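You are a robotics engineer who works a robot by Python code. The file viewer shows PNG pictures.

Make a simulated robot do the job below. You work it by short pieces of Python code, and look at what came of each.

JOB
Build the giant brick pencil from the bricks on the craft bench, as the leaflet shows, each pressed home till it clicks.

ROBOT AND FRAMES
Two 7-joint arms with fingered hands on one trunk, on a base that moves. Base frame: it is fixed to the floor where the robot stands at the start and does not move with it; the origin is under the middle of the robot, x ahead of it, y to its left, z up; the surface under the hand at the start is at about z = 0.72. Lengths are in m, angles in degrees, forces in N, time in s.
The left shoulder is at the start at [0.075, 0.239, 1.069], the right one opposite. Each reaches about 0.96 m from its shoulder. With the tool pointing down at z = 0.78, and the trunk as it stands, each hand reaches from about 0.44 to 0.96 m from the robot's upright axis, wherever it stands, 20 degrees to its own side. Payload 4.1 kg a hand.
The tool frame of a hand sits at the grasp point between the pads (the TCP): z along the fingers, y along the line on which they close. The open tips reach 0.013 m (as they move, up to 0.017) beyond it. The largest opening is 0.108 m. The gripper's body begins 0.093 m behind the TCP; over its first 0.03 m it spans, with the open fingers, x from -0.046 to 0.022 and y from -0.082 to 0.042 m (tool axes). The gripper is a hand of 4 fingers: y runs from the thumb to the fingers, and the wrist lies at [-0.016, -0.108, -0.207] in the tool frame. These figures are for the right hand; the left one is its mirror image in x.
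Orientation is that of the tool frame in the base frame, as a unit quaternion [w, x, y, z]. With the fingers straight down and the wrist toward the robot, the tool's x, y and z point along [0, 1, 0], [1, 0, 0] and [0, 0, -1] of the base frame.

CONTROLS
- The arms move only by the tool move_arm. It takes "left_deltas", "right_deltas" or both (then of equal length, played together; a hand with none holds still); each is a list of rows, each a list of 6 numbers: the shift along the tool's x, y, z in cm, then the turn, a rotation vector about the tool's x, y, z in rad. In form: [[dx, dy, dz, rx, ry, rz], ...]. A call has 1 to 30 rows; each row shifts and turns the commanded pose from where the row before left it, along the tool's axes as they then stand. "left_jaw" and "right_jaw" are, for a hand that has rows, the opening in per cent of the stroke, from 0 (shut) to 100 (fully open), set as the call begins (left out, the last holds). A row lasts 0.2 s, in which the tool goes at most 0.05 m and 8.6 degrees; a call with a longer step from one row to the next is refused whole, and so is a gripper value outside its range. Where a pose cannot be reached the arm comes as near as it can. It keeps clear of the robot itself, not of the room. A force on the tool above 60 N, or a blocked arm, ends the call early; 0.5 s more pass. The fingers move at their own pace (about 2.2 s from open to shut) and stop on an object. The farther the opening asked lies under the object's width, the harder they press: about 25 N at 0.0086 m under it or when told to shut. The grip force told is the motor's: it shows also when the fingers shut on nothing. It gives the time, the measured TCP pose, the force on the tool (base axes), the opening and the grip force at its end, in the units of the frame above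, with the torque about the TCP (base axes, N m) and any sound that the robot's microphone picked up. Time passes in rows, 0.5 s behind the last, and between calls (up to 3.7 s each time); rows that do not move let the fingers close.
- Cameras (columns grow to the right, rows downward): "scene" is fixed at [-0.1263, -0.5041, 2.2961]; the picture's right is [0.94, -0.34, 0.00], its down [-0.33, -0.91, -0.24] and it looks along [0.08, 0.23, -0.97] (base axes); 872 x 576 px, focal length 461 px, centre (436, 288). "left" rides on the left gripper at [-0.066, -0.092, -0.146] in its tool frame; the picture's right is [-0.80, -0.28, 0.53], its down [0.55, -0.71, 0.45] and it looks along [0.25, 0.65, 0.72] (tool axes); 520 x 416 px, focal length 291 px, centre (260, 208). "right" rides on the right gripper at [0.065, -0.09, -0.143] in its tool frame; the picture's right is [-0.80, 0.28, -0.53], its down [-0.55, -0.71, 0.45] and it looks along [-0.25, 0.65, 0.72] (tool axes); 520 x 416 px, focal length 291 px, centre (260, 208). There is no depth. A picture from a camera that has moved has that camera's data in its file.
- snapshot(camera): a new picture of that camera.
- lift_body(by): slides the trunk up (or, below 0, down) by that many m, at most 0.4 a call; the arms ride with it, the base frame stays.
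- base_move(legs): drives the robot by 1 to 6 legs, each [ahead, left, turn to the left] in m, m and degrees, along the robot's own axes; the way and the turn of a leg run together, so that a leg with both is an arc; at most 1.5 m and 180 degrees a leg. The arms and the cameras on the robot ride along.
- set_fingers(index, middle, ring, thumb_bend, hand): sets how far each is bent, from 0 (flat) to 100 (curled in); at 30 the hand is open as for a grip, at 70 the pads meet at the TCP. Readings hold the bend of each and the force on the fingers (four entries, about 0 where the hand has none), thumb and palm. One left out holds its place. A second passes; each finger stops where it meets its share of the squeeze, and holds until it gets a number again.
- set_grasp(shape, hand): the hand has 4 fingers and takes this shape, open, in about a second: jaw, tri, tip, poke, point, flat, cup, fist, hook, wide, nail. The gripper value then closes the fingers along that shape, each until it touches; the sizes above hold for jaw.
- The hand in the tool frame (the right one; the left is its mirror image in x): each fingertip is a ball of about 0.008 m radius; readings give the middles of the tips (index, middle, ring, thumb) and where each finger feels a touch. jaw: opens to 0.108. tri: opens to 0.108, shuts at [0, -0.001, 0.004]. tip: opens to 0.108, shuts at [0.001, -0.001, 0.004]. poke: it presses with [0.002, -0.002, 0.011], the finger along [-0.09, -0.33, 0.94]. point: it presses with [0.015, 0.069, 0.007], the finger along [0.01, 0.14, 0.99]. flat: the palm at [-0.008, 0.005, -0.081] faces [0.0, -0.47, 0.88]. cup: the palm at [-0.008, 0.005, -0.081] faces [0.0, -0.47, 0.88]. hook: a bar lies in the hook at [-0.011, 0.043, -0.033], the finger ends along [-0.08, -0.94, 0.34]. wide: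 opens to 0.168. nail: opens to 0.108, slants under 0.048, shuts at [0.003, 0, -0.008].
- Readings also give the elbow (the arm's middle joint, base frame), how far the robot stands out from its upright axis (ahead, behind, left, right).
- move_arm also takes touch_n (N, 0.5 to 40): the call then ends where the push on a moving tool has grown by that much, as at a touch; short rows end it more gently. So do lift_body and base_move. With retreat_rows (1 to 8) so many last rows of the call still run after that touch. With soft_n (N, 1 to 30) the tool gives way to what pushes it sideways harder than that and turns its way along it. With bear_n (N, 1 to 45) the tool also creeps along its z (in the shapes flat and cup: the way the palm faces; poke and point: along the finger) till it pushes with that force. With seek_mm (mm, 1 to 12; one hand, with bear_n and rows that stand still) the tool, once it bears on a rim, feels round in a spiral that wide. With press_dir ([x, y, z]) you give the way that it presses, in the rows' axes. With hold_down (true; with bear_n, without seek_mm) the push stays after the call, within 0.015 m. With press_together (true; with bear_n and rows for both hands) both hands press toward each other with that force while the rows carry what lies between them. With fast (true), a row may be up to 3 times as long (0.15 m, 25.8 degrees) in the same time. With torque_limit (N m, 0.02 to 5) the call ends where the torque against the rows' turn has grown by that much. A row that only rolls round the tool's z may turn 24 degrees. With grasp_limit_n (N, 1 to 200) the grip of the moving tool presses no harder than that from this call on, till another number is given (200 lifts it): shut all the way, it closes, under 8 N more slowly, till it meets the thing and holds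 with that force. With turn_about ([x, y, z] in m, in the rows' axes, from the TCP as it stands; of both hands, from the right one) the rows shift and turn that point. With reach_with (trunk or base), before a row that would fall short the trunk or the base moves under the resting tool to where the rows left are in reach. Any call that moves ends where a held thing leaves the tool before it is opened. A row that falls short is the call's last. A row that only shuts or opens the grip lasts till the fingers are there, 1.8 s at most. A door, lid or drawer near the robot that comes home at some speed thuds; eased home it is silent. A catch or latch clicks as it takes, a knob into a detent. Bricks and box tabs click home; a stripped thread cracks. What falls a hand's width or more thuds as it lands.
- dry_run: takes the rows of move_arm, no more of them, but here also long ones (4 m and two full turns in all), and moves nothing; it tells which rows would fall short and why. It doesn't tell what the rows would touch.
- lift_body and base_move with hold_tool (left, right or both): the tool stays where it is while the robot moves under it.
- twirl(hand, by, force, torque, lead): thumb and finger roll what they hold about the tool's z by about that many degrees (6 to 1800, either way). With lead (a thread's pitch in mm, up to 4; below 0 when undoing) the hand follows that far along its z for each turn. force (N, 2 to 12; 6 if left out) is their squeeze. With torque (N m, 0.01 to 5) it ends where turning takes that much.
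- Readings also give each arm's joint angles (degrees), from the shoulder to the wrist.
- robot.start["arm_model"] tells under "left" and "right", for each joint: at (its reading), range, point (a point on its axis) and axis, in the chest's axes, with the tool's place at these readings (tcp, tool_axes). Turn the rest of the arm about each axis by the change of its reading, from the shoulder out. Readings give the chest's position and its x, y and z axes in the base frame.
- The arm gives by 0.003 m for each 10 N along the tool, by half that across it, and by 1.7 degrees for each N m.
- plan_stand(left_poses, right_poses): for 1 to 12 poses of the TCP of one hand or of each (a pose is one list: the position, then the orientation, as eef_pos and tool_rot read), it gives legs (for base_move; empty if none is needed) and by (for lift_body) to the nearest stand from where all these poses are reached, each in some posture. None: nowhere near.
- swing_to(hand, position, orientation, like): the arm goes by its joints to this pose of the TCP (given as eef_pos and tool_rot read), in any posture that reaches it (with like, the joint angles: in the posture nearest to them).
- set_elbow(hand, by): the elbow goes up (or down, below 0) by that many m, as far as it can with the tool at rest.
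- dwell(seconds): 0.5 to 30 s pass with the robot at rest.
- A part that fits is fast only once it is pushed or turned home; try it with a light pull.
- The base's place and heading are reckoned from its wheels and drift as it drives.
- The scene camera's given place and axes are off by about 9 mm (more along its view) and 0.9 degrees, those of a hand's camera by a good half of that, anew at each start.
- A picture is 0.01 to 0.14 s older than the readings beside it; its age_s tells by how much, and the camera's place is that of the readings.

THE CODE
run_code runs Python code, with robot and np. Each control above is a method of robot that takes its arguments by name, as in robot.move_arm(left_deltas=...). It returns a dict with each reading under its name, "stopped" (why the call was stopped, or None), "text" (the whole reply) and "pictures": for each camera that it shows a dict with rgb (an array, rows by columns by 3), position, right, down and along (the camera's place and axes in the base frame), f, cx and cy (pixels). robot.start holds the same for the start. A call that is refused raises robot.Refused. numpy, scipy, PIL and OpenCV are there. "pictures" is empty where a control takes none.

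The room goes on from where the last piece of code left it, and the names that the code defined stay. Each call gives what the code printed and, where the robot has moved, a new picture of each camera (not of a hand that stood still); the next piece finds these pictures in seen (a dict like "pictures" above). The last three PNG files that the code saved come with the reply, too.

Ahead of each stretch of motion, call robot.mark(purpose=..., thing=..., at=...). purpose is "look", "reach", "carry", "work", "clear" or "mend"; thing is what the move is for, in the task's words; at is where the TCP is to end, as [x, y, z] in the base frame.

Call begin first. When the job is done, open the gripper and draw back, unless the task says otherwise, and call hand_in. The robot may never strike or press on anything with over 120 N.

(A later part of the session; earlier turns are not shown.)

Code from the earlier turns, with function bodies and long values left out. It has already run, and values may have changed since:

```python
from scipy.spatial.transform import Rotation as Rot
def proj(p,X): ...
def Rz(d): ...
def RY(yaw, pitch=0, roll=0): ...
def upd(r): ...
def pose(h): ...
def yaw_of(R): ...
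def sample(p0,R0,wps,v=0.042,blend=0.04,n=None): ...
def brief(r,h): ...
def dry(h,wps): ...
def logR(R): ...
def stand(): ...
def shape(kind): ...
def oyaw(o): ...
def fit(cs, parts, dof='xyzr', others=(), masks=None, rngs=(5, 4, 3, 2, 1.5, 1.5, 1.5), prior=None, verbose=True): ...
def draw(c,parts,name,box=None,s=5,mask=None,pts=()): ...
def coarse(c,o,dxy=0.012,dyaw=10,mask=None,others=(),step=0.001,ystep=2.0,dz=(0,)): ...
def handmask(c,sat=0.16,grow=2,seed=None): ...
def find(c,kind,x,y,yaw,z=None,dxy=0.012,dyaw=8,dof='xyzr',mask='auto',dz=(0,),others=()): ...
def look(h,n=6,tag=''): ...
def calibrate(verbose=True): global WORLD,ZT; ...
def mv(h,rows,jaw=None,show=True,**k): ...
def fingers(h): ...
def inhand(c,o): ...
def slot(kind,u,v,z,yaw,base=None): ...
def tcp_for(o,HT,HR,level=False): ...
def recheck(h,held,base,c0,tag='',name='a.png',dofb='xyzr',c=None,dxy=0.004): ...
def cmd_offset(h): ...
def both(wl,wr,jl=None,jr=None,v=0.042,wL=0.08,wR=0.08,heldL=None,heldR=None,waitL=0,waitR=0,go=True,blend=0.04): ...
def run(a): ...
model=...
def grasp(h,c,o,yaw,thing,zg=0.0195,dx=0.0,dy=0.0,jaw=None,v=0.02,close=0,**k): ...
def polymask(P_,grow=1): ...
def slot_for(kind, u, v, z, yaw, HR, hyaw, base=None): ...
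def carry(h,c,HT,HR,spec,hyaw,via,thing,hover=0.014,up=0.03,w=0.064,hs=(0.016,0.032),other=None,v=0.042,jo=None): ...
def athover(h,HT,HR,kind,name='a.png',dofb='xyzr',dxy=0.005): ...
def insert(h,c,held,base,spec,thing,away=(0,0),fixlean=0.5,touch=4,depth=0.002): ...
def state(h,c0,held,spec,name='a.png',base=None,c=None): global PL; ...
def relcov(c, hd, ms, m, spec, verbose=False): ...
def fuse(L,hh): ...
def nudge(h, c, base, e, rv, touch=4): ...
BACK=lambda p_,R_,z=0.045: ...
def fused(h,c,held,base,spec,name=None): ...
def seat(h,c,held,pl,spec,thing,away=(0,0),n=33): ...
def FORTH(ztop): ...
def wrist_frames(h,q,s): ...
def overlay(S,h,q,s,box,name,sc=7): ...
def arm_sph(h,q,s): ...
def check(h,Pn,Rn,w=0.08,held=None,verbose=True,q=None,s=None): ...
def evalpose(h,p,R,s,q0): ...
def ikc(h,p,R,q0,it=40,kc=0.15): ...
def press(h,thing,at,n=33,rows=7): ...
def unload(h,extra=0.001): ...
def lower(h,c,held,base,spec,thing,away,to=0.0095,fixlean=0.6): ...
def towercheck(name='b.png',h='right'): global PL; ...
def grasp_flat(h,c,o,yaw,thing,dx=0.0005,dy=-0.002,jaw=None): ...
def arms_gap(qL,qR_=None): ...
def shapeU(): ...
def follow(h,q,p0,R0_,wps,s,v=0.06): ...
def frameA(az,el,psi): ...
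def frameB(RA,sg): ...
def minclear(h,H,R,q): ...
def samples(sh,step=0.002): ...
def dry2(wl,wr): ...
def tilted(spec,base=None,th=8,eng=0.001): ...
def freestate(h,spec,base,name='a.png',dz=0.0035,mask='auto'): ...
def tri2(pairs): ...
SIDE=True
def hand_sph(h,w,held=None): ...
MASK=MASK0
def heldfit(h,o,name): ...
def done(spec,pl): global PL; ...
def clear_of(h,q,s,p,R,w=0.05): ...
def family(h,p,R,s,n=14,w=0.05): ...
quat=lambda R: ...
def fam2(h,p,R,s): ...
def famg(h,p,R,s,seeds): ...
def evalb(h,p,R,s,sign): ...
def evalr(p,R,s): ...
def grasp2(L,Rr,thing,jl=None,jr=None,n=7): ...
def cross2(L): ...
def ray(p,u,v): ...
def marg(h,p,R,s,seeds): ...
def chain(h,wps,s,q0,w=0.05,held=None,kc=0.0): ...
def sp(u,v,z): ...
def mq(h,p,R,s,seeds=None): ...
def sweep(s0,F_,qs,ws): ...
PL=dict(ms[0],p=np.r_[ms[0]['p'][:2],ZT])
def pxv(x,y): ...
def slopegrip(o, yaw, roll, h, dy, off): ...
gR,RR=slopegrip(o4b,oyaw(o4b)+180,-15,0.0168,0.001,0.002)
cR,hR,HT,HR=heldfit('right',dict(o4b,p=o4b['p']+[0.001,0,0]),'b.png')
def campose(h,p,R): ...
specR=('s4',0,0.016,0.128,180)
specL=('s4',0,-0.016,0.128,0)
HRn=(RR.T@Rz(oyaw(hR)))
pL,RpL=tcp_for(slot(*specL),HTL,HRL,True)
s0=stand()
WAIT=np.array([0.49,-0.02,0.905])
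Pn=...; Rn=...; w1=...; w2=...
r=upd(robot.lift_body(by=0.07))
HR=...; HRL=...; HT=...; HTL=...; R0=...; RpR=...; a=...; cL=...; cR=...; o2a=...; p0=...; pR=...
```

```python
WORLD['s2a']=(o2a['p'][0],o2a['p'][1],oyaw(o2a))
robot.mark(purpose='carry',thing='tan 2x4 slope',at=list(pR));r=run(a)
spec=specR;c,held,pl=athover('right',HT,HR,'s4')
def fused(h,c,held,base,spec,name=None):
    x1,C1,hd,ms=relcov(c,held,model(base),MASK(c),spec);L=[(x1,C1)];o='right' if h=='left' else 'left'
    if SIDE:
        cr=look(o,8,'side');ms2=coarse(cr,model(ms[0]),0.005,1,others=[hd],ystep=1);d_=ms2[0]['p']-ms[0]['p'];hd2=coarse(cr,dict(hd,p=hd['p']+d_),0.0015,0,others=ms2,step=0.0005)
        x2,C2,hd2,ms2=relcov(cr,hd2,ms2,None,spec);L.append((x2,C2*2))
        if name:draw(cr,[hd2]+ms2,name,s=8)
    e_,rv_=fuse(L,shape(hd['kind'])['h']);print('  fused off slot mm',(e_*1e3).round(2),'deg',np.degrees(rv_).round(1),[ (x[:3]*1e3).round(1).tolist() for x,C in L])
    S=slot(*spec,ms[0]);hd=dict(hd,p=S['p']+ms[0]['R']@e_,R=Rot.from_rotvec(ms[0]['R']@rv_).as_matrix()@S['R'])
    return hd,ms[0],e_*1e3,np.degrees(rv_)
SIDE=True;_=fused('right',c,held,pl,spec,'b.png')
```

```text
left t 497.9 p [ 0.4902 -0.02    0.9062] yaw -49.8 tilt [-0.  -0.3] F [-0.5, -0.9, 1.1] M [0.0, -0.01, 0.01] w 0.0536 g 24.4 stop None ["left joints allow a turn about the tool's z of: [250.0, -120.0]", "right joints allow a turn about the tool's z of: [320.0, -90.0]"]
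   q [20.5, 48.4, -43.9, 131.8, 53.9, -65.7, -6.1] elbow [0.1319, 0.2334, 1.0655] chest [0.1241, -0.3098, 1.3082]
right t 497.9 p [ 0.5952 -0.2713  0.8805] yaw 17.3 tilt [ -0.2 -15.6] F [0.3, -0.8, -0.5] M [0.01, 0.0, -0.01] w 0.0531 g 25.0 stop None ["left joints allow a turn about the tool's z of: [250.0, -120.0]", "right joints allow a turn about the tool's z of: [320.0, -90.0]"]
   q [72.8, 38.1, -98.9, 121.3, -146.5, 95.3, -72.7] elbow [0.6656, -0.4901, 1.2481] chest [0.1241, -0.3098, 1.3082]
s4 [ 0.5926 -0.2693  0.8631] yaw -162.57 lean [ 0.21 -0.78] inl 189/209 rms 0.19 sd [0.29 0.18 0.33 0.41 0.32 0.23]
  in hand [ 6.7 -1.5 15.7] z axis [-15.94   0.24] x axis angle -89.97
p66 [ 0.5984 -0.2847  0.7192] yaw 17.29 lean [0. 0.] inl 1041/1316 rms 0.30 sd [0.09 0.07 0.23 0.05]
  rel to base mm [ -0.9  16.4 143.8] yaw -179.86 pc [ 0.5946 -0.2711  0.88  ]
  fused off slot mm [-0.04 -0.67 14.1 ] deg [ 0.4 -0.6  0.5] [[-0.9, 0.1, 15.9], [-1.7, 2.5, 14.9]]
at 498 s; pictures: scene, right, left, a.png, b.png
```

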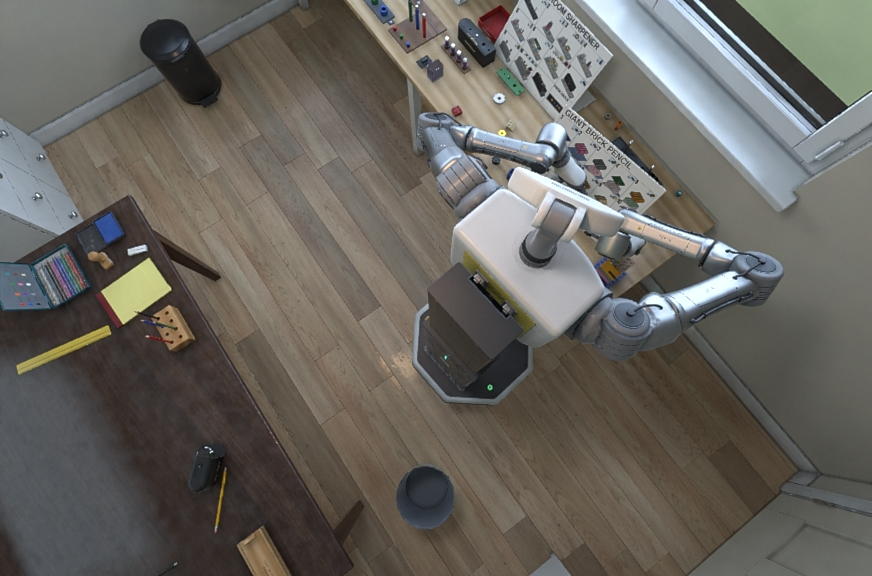

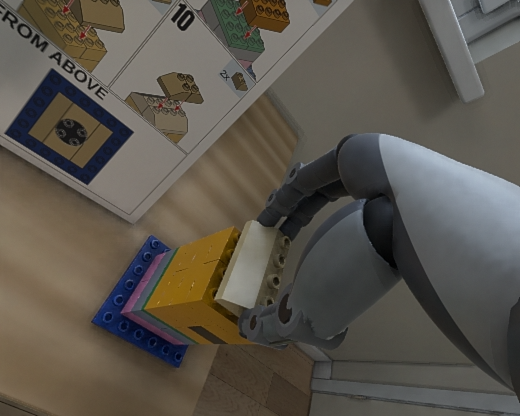

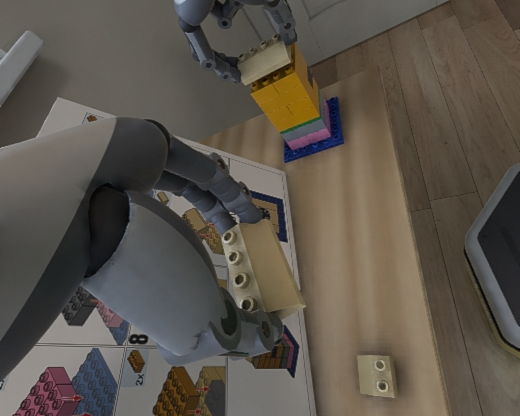

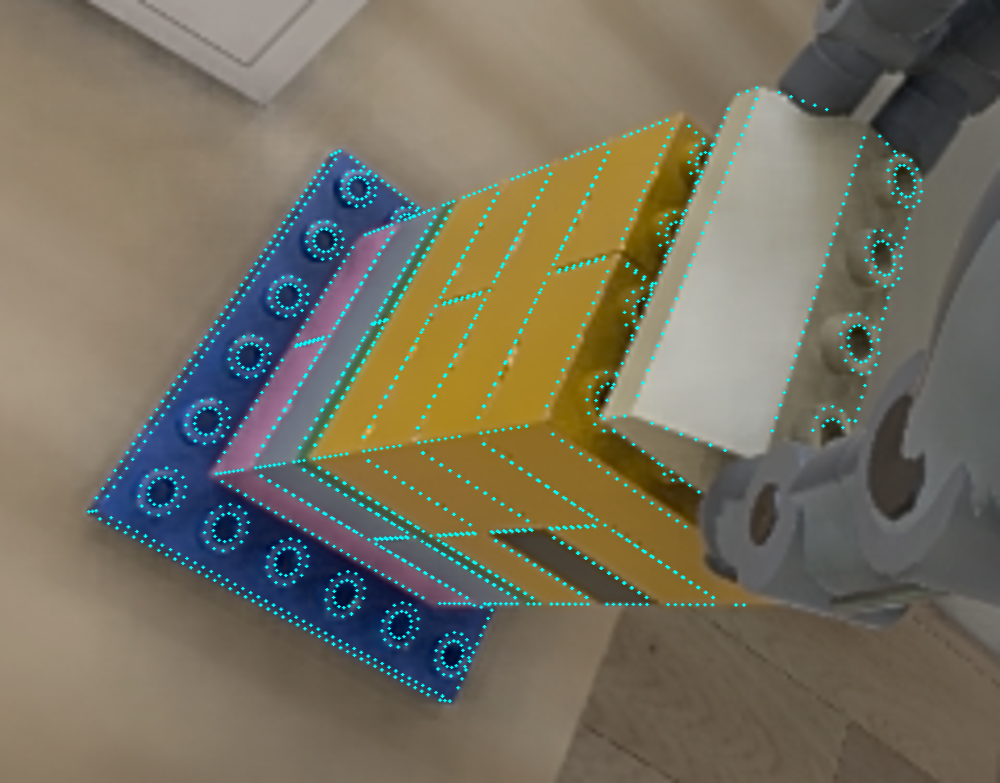

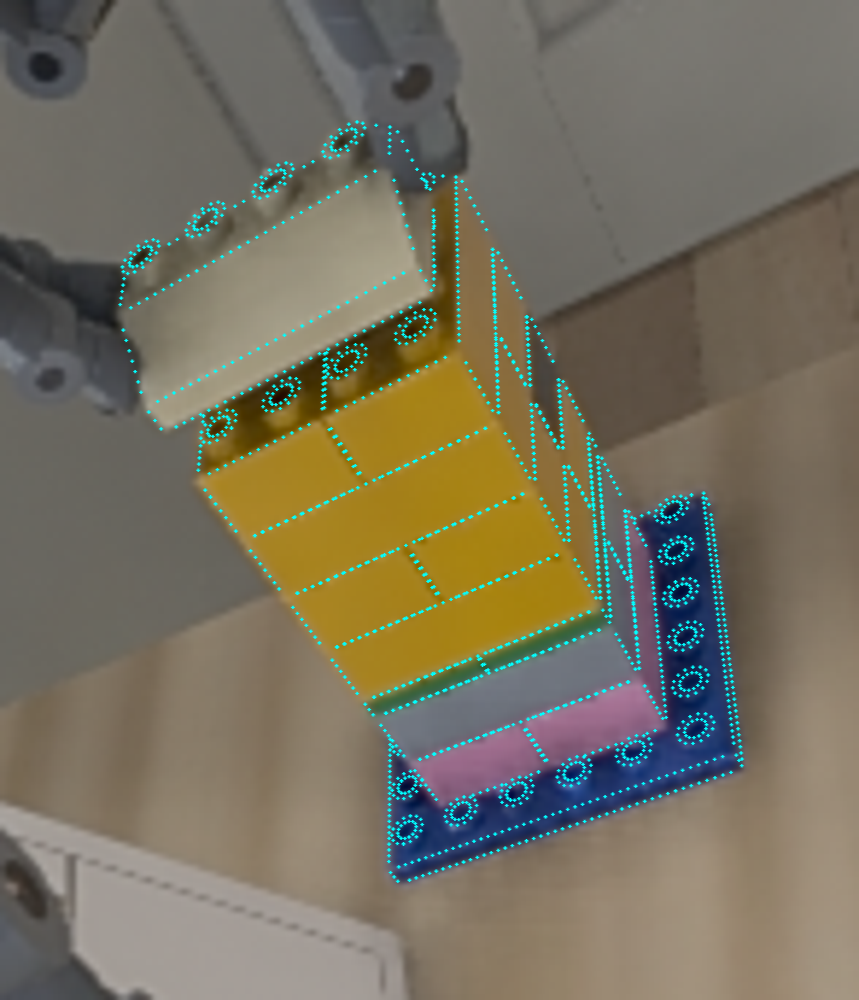

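```python
c,held,pl,clk=seat('right',c,held,pl,spec,'tan 2x4 slope',n=34);print(clk)
_=fused('right',c,held,pl,spec,'b.png')
```

```text
fused off slot mm [-0.05 -0.66 14.11] deg [ 0.4 -0.6  0.5] [[-0.9, 0.1, 15.9], [-1.7, 2.6, 14.9]]
  correction mm [ -0.2   0.6 -14.1] deg [-0.28  0.2  -0.5 ]
right t 500.0 p [ 0.5945 -0.2709  0.8709] yaw 16.9 tilt [ -0.2 -15.5] F [0.9, 0.0, 0.1] M [0.01, 0.02, -0.02] w 0.0526 g 25.1 stop stopped in row 8 (right hand): the force on the tool changed by as much as was asked; the commanded pose now lies on the row's line, as far along as the tool got ["right joints allow a turn about the tool's z of: [320.0, -90.0]", "stopped in row 8 (right hand): the force on the tool changed by as much as was asked; the commanded pose now lies on the row's line, as far along as the tool got"]
   q [72.0, 37.4, -99.4, 120.1, -147.1, 95.0, -72.3] elbow [0.6652, -0.4853, 1.2398] chest [0.1238, -0.3098, 1.3081]
s4 [ 0.5937 -0.2677  0.8532] yaw -162.71 lean [ 0.32 -0.6 ] inl 199/214 rms 0.18 sd [0.28 0.18 0.33 0.43 0.31 0.23]
  in hand [ 6.9 -1.5 15.7] z axis [-15.97   0.42] x axis angle -90.45
p66 [ 0.5996 -0.2838  0.7207] yaw 17.09 lean [0. 0.] inl 1069/1300 rms 0.31 sd [0.08 0.07 0.19 0.05]
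  off slot mm [-0.9  1.2  4.5] deg [0.7 0.1 0.2] pc [ 0.5958 -0.2696  0.8702]
  fused off slot mm [-0.75  0.92  4.11] deg [ 0.3 -0.   0.3] [[-0.9, 1.0, 4.6], [-2.8, 5.5, 6.3]]
right t 501.4 p [ 0.5955 -0.2705  0.8699] yaw 16.4 tilt [ -0.3 -15.6] F [-0.8, 0.1, 0.6] M [-0.01, 0.01, -0.02] w 0.0526 g 25.0 stop stopped in row 4 (right hand): the force on the tool changed by as much as was asked; the commanded pose now lies on the row's line, as far along as the tool got ["right joints allow a turn about the tool's z of: [320.0, -90.0]", "stopped in row 4 (right hand): the force on the tool changed by as much as was asked; the commanded pose now lies on the row's line, as far along as the tool got"]
   q [72.0, 37.3, -99.2, 119.9, -146.8, 95.2, -72.1] elbow [0.6652, -0.4853, 1.2398] chest [0.124, -0.3097, 1.3081]
s4 [ 0.5938 -0.2685  0.8541] yaw -163.23 lean [ 0.48 -0.67] inl 191/208 rms 0.20 sd [0.28 0.19 0.33 0.47 0.32 0.24]
  in hand [ 7.1 -1.6 15.5] z axis [-16.17   0.48] x axis angle -90.45
p66 [ 0.5993 -0.2847  0.7215] yaw 17.29 lean [0. 0.] inl 1017/1298 rms 0.31 sd [0.08 0.07 0.19 0.05]
  off slot mm [-0.4  1.1  4.6] deg [ 0.8  0.3 -0.5] pc [ 0.5961 -0.2706  0.8709]
  fused off slot mm [-0.14  0.7   4.11] deg [ 0.4  0.1 -0.4] [[-0.3, 0.8, 4.6], [-0.8, 2.3, 4.7]]
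right t 503.3 p [ 0.5957 -0.2695  0.8608] yaw 16.2 tilt [ -0.5 -15.8] F [2.0, -0.7, 27.0] M [-0.09, -0.05, -0.01] w 0.0535 g 24.8 stop None ["right joints allow a turn about the tool's z of: [320.0, -90.0]", 'heard: click']
   q [71.1, 36.6, -99.9, 118.5, -148.1, 94.7, -72.0] elbow [0.6627, -0.4844, 1.2336] chest [0.1192, -0.3103, 1.3081]
    {'bend': [50.0, 50.0, 100.0, 55.0], 'finger forces': [12.9, 14.9, 0.1, 0.0, 25.6, 0.0], 'fingertips': [[0.0086, 0.0347, 0.0036], [-0.0101, 0.0346, 0.0031], [-0.027, -0.0049, -0.0719], [-0.0047, -0.0384, 0.0025]], 'touch': [[0.0079, 0.0293, 0.0035], [-0.0097, 0.0301, 0.0036], None, [-0.0043, -0.033, 0.0013]]}
s4 [ 0.5916 -0.2685  0.8494] yaw -163.44 lean [ 0.73 -0.53] inl 160/172 rms 0.22 sd [0.36 0.23 0.39 0.52 0.38 0.29]
  in hand [ 5.  -2.8 10. ] z axis [-16.28   1.1 ] x axis angle -90.44
p66 [ 0.5965 -0.2848  0.721 ] yaw 17.02 lean [0. 0.] inl 931/1284 rms 0.30 sd [0.1  0.08 0.24 0.05]
  off slot mm [0.1 1.1 0.4] deg [ 0.7  0.5 -0.5] pc [ 0.5948 -0.2698  0.8604]
True
  fused off slot mm [-0.31  1.54  1.16] deg [ 0.7  0.5 -0.5] [[0.3, 0.8, 0.4], [-2.7, 7.2, 4.8]]
at 503 s; pictures: scene, right, a.png, b.png
```

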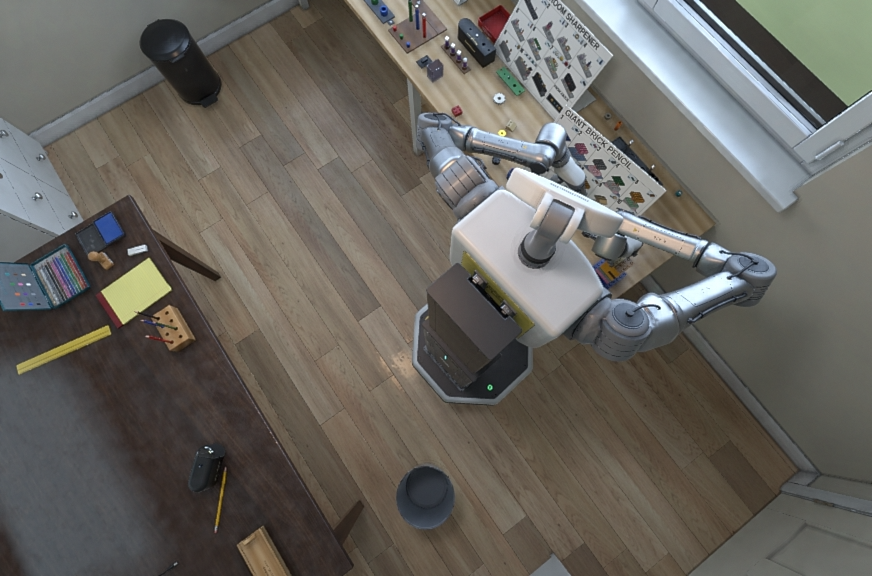

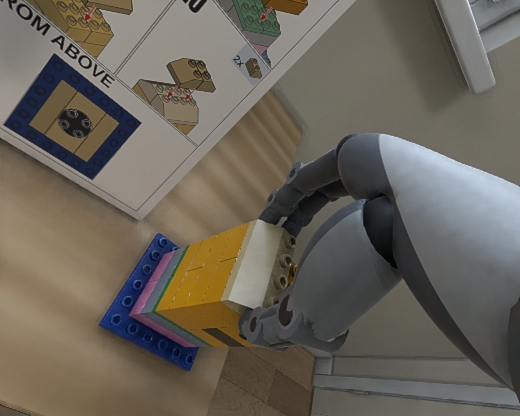

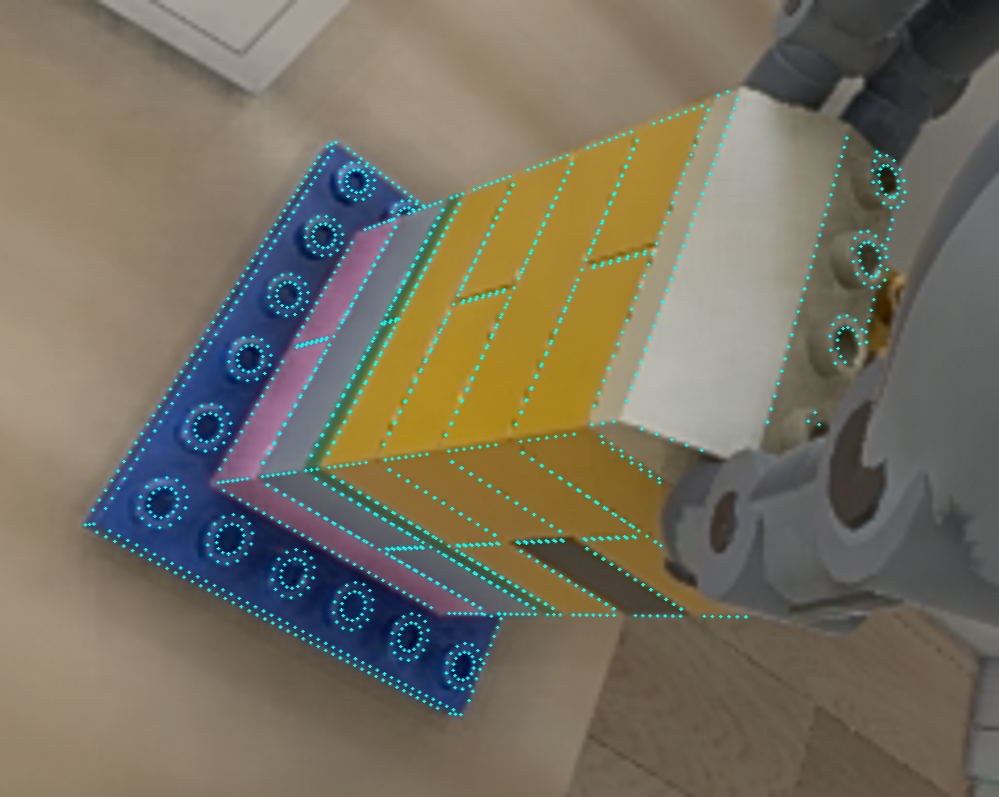

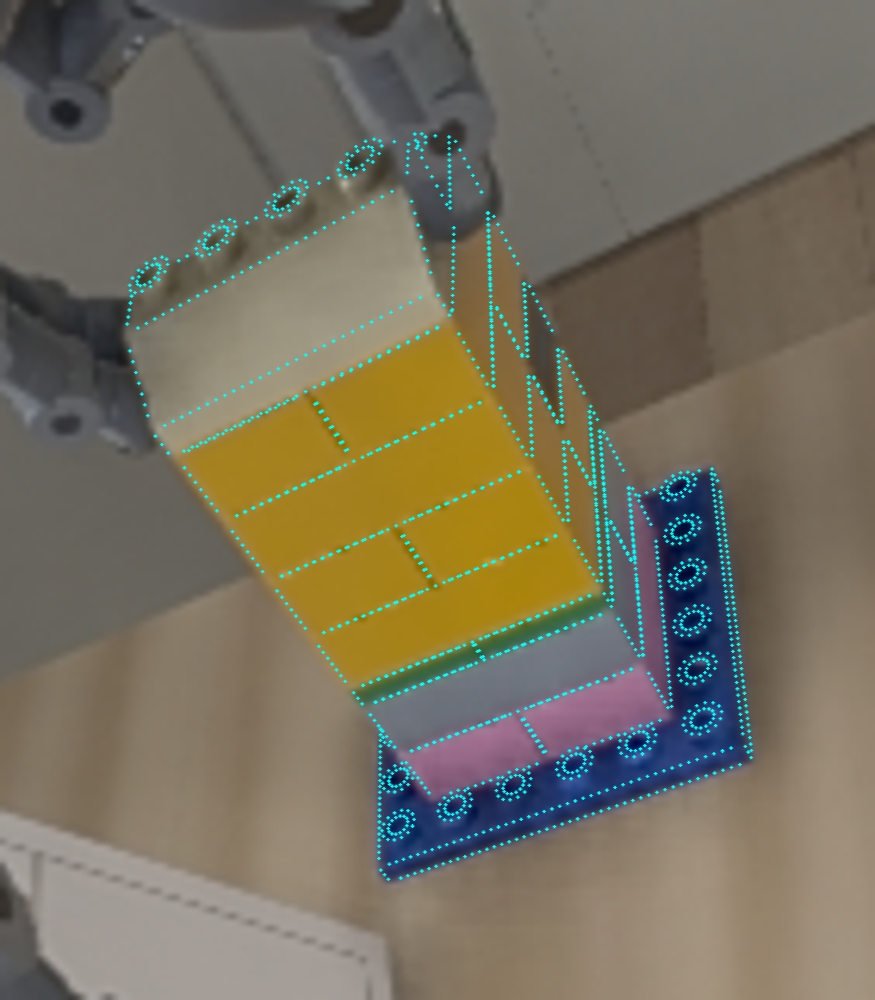

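```python
done(spec,pl);robot.mark(purpose='clear',thing='tan 2x4 slope',at=list(pose('right')[0]+[0,0,0.05]))
unload('right');p_,R_=pose('right')
PARK=np.array([0.675,-0.475,0.95]);spec=specL
pL,RpL=tcp_for(slot(*specL),HTL,HRL,True);offv=PL['R']@[0,-0.002,0]
wr=[(p_+[0,0,0.05],R_),((0.64,-0.37,0.945),RY(28,0,-8)),(PARK,RY(46,0,-2))]
wl=[((0.56,-0.17,0.935),RY(-14)),(pL+offv+[0,0,0.062],RpL),(pL+offv+[0,0,0.028],RpL)]
a,good=both(wl,wr,jr=72,wL=0.064,wR=0.078,heldL=(0.016,0.032),waitR=2,waitL=5,blend=0.025);print(good)
```

```text
unload 0.0117
right t 504.9 p [ 0.5968 -0.2717  0.8627] yaw 16.2 tilt [ -0.2 -15.5] F [0.1, -0.2, -0.8] M [0.01, -0.09, 0.02] w 0.0528 g 25.2 stop None ["right joints allow a turn about the tool's z of: [320.0, -90.0]"]
   q [71.4, 36.9, -99.9, 119.1, -147.6, 94.7, -71.8] elbow [0.6678, -0.4873, 1.2346] chest [0.1225, -0.3096, 1.3084]
left rows 12 margin (11, 9) q [  29.   -6.  -69.   99.  -11. -101.   71.] {'hand-tower': (0.001, 11, 23)}
right rows 9 margin (9, 4) q [  78.   93. -111.  124. -139.   23. -125.] {'hand-tower': (0.002, 0, 13)}
rows 17 dry: every row is in reach
True
at 505 s; pictures: scene
```

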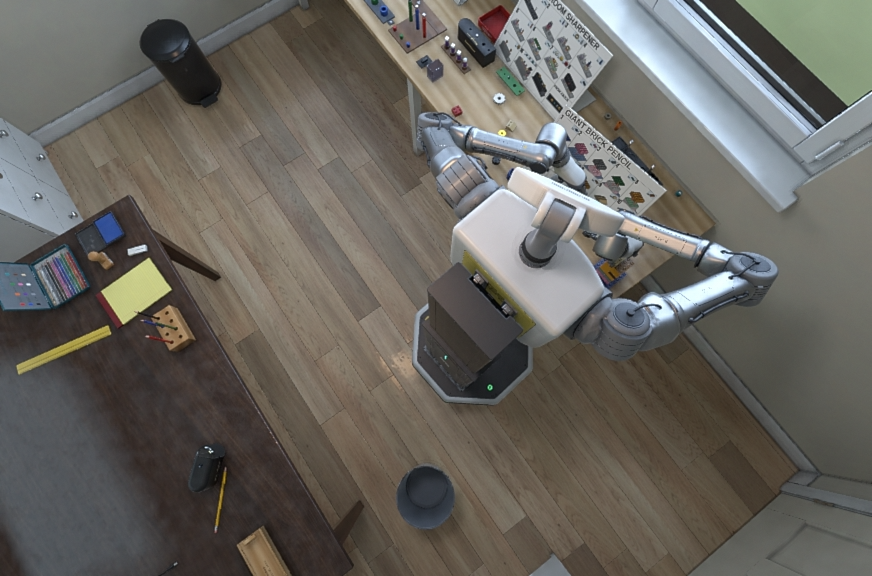

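```python
robot.mark(purpose='carry',thing='tan 2x4 slope',at=list(pL));r=run(a)
c,held,pl=athover('left',HTL,HRL,'s4');_=fused('left',c,held,pl,spec,'b.png')
```

```text
left t 510.6 p [ 0.6031 -0.2982  0.8916] yaw 16.8 tilt [ 0.3 -0. ] F [-0.7, 0.6, 0.4] M [0.01, -0.01, 0.0] w 0.0538 g 25.5 stop None ["left joints allow a turn about the tool's z of: [270.0, -20.0]", "right joints allow a turn about the tool's z of: [340.0, -20.0]"]
   q [36.8, -1.1, -75.1, 100.6, -2.2, -101.6, 80.5] elbow [0.3321, -0.034, 1.0025] chest [0.1233, -0.3131, 1.309]
right t 510.6 p [ 0.6731 -0.4732  0.9506] yaw 46.2 tilt [ 0.1 -2.2] F [0.4, -0.4, 0.6] M [-0.01, -0.01, 0.0] w 0.0775 g 0.1 stop None ["left joints allow a turn about the tool's z of: [270.0, -20.0]", "right joints allow a turn about the tool's z of: [340.0, -20.0]"]
   q [84.2, 91.5, -117.3, 124.7, -144.1, 23.5, -118.3] elbow [0.5434, -0.7738, 1.4075] chest [0.1233, -0.3131, 1.309]
s4 [ 0.6014 -0.3011  0.876 ] yaw 16.77 lean [0.82 0.57] inl 211/232 rms 0.22 sd [0.14 0.2  0.31 0.34 0.33 0.18]
  in hand [-2.4 -0.9 15.9] z axis [0.45 0.66] x axis angle 90.06
p66 [ 0.5957 -0.2875  0.7208] yaw 17.69 lean [0. 0.] inl 1074/1267 rms 0.26 sd [0.04 0.06 0.18 0.05]
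  rel to base mm [  1.3 -14.6 155.2] yaw -0.91 pc [ 0.6017 -0.2985  0.8919]
  fused off slot mm [ 1.12  1.32 27.52] deg [-0.3  1.1 -0.8] [[1.6, 1.5, 27.2], [2.4, 3.1, 25.7]]
at 511 s; pictures: scene, right, left, a.png, b.png
```

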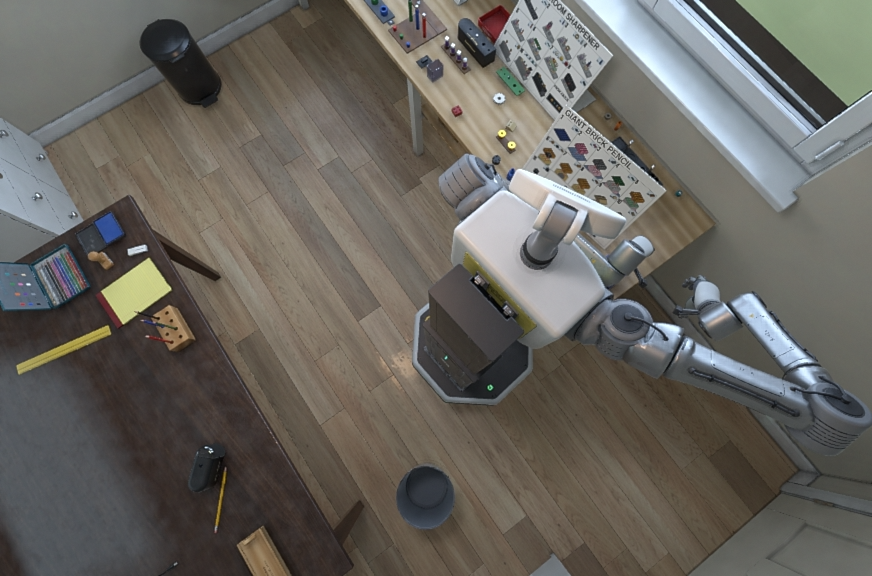

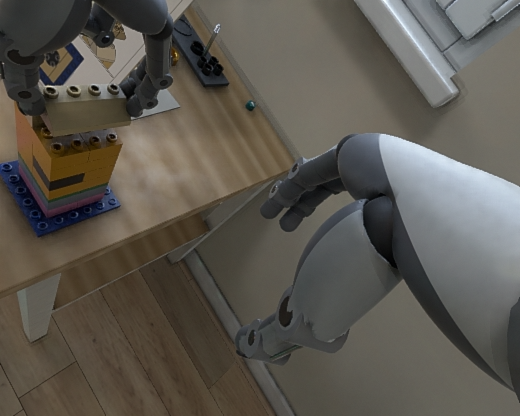

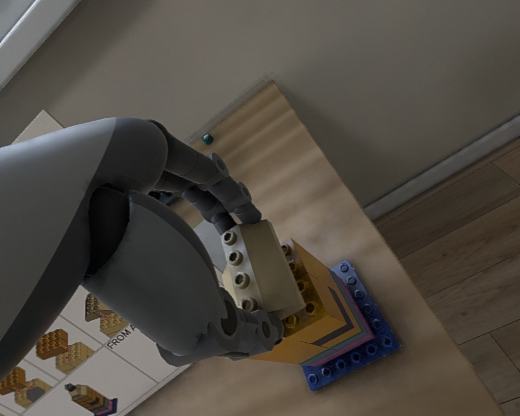

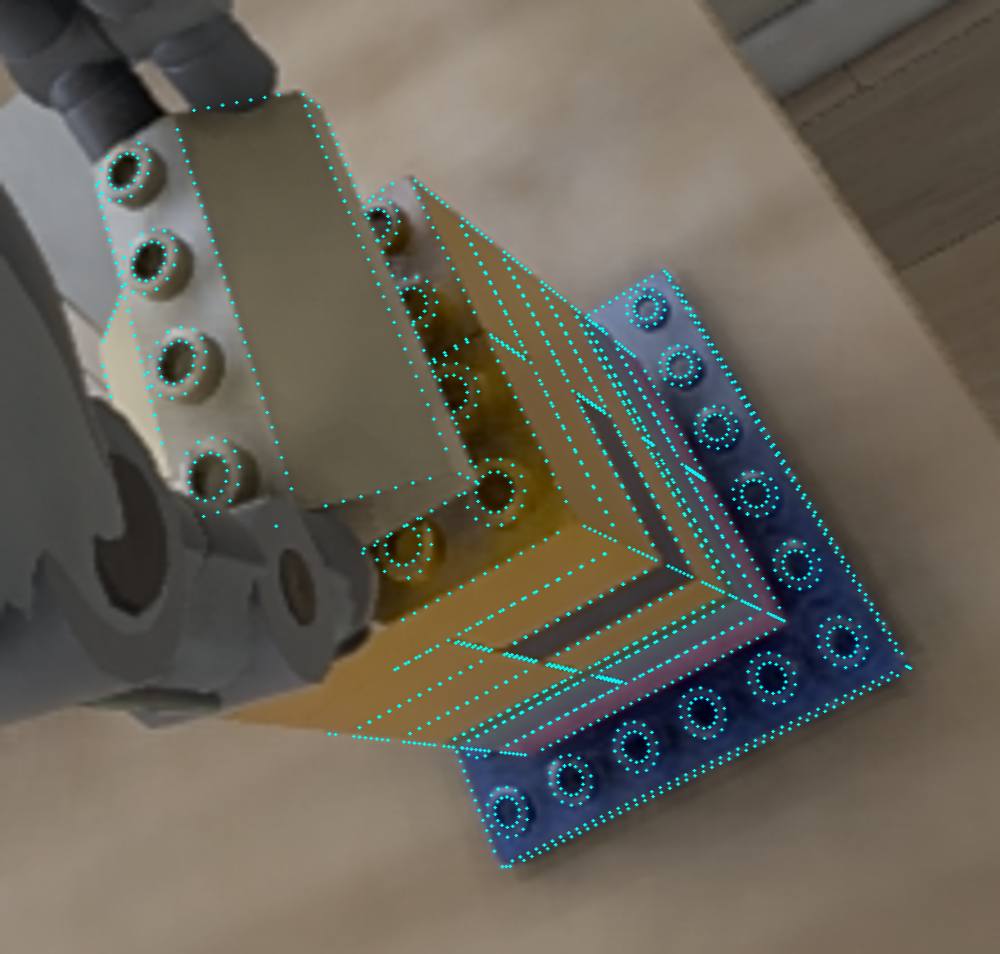

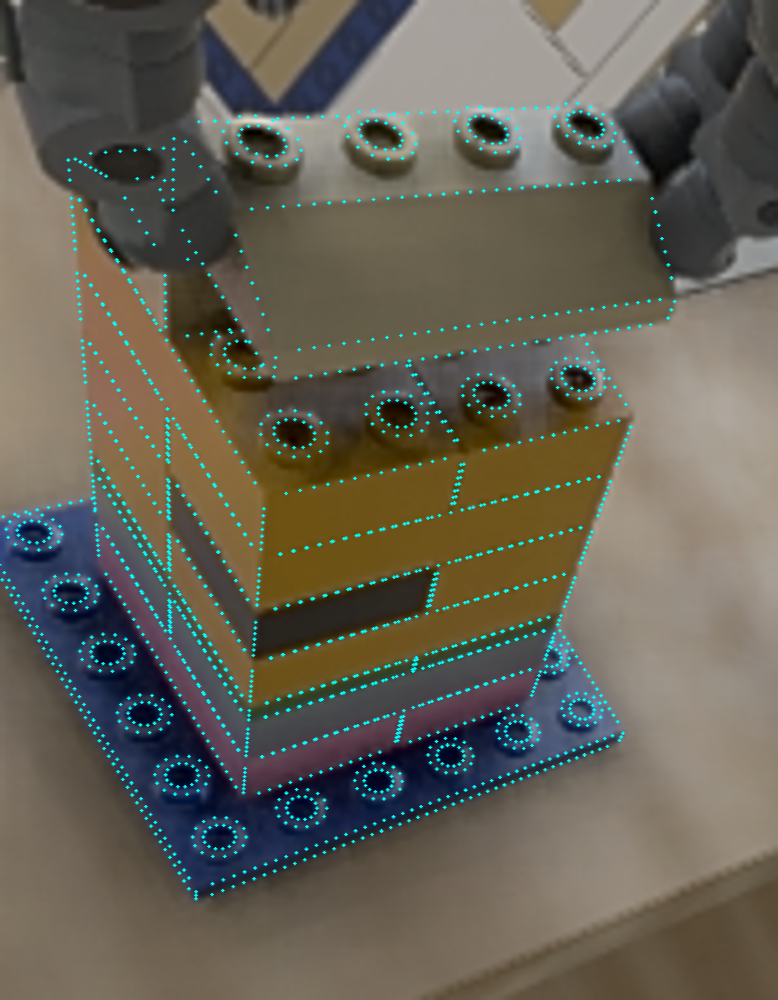

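```python
held,pl,e,rv=fused('left',c,held,pl,spec)
c,held,pl,r=lower('left',c,held,pl,spec,'tan 2x4 slope',(0,-0.0022));fingers('left')
_=fused('left',c,held,pl,spec,'b.png')
```

```text
fused off slot mm [ 1.14  1.32 27.5 ] deg [-0.3  1.  -0.8] [[1.6, 1.5, 27.2], [2.4, 3.1, 25.6]]
left t 511.9 p [ 0.6029 -0.3024  0.8744] yaw 17.7 tilt [-0.4  0.2] F [0.0, -0.8, -0.3] M [0.02, 0.0, 0.01] w 0.0538 g 25.6 stop None ["left joints allow a turn about the tool's z of: [270.0, -20.0]"]
   q [35.7, -1.5, -76.7, 97.9, -4.1, -99.5, 82.2] elbow [0.3266, -0.0356, 0.9984] chest [0.1234, -0.3134, 1.309]
s4 [ 0.6018 -0.3057  0.8587] yaw 17.53 lean [ 0.09 -0.15] inl 208/230 rms 0.25 sd [0.16 0.23 0.35 0.35 0.35 0.19]
  in hand [-2.3 -1.  15.8] z axis [0.03 0.62] x axis angle 90.10
p66 [ 0.5965 -0.2884  0.7216] yaw 17.65 lean [0. 0.] inl 986/1157 rms 0.26 sd [0.04 0.06 0.17 0.05]
  off slot mm [-0.2 -2.2  9.1] deg [ 0.2  0.  -0.1] pc [ 0.602  -0.3034  0.8745]
    {'bend': [48.0, 48.0, 100.0, 55.0], 'finger forces': [11.8, 12.4, 0.0, 0.0, 24.2, 0.0], 'fingertips': [[-0.0088, 0.0374, 0.0038], [0.0093, 0.0367, 0.004], [0.0269, -0.0047, -0.0706], [0.004, -0.0365, 0.0038]], 'touch': [[-0.009, 0.0326, 0.0042], [0.0093, 0.0325, 0.0039], None, [0.0033, -0.0305, 0.003]]}
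  fused off slot mm [-0.2  -2.16  9.33] deg [ 0.3  0.  -0.1] [[-0.2, -2.2, 9.1], [0.1, -2.0, 9.2]]
at 512 s; pictures: scene, left, a.png, b.png
```

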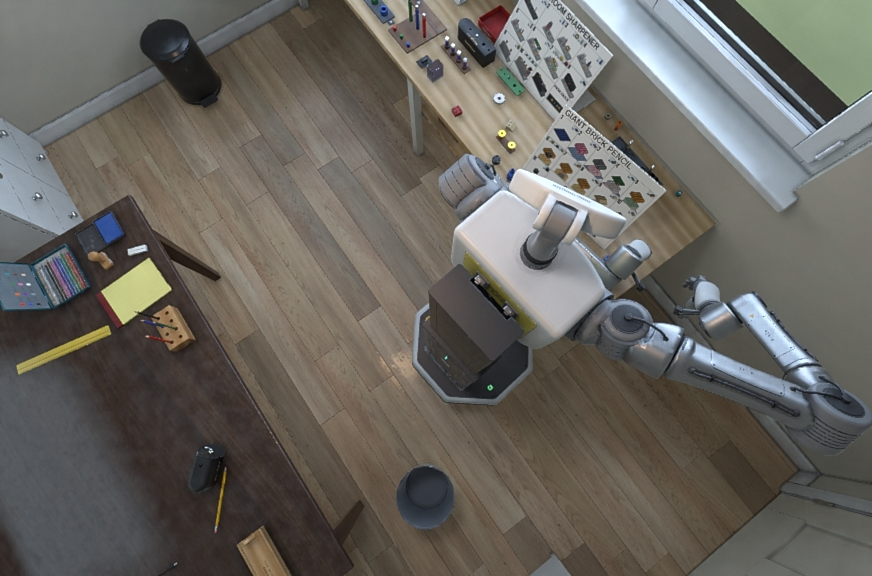

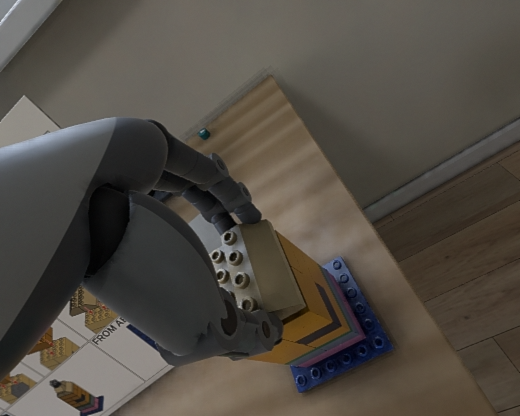

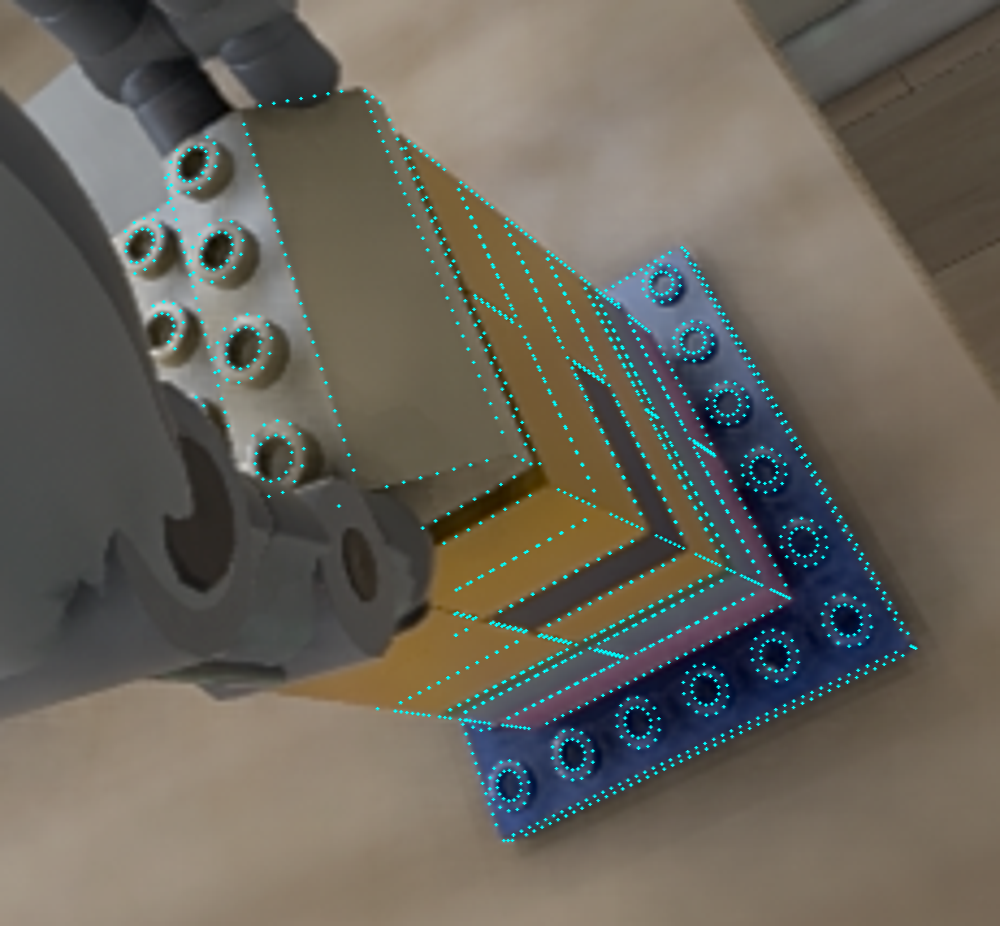

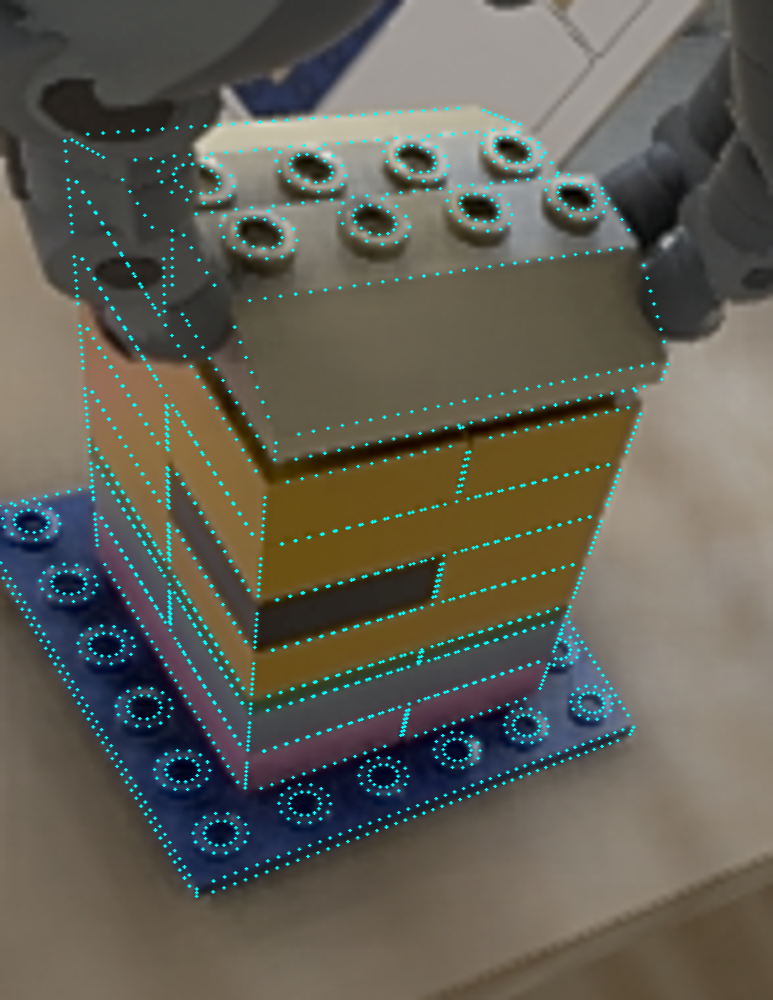

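```python
c,held,pl,clk=seat('left',c,held,pl,spec,'tan 2x4 slope',n=34);print(clk)
_=fused('left',c,held,pl,spec,'b.png')
```

```text
fused off slot mm [-0.19 -2.16  9.33] deg [ 0.3 -0.  -0.1] [[-0.2, -2.2, 9.1], [0.1, -2.0, 9.2]]
  correction mm [-0.5  2.1 -9.3] deg [-0.13 -0.04  0.11]
left t 514.0 p [ 0.6023 -0.3009  0.8678] yaw 17.7 tilt [-0.4  0.2] F [0.3, 1.2, 0.2] M [0.0, 0.02, -0.04] w 0.0538 g 25.0 stop stopped in row 8 (left hand): the force on the tool changed by as much as was asked; the commanded pose now lies on the row's line, as far along as the tool got ["left joints allow a turn about the tool's z of: [270.0, -20.0]", "stopped in row 8 (left hand): the force on the tool changed by as much as was asked; the commanded pose now lies on the row's line, as far along as the tool got"]
   q [35.3, -1.2, -76.8, 97.5, -4.4, -98.7, 82.2] elbow [0.3223, -0.0371, 0.9973] chest [0.1233, -0.3132, 1.3089]
s4 [ 0.6017 -0.3036  0.8527] yaw 17.47 lean [ 0.08 -0.05] inl 212/230 rms 0.22 sd [0.15 0.22 0.32 0.34 0.34 0.19]
  in hand [-2.3 -1.3 15.6] z axis [0.06 0.63] x axis angle 90.15
p66 [ 0.5973 -0.2878  0.7207] yaw 17.24 lean [0. 0.] inl 989/1144 rms 0.26 sd [0.04 0.06 0.17 0.05]
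  off slot mm [-0.5 -0.3  4. ] deg [0.1 0.1 0.2] pc [ 0.6021 -0.3011  0.8683]
  fused off slot mm [-0.18 -0.2   3.83] deg [ 0.1 -0.1  0.2] [[-0.4, -0.4, 4.0], [0.5, 0.7, 2.7]]
left t 515.9 p [ 0.6037 -0.2997  0.858 ] yaw 17.7 tilt [-1.2 -0.1] F [0.6, 2.3, 26.7] M [0.07, 0.01, 0.08] w 0.0536 g 24.7 stop None ["left joints allow a turn about the tool's z of: [270.0, -20.0]", 'heard: click']
   q [34.6, -1.2, -77.3, 95.7, -5.4, -96.5, 82.8] elbow [0.318, -0.0339, 0.9944] chest [0.1195, -0.3128, 1.3086]
    {'bend': [49.0, 50.0, 100.0, 55.0], 'finger forces': [13.4, 13.7, 0.0, 0.0, 26.5, 0.0], 'fingertips': [[-0.0101, 0.0354, 0.0039], [0.0092, 0.036, 0.0034], [0.0269, -0.0047, -0.0706], [0.0041, -0.0364, 0.0029]], 'touch': [[-0.01, 0.0307, 0.0041], [0.0083, 0.0312, 0.0029], None, [0.0038, -0.0314, 0.003]]}
s4 [ 0.6022 -0.3029  0.8485] yaw 17.31 lean [-0.26  0.49] inl 164/171 rms 0.19 sd [0.21 0.29 0.41 0.41 0.47 0.24]
  in hand [-1.8 -1.9  9.1] z axis [0.4  1.05] x axis angle 90.54
p66 [ 0.5972 -0.2872  0.7208] yaw 17.41 lean [0. 0.] inl 944/1096 rms 0.27 sd [0.04 0.06 0.15 0.05]
  off slot mm [ 0.1 -0.5 -0.3] deg [-0.5 -0.1 -0.1] pc [ 0.6033 -0.3006  0.8577]
True
  fused off slot mm [ 0.46  0.02 -0.56] deg [-0.1 -0.2 -0.2] [[0.4, 0.1, -0.8], [1.5, 1.7, -2.3]]
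at 516 s; pictures: scene, left, a.png, b.png
```

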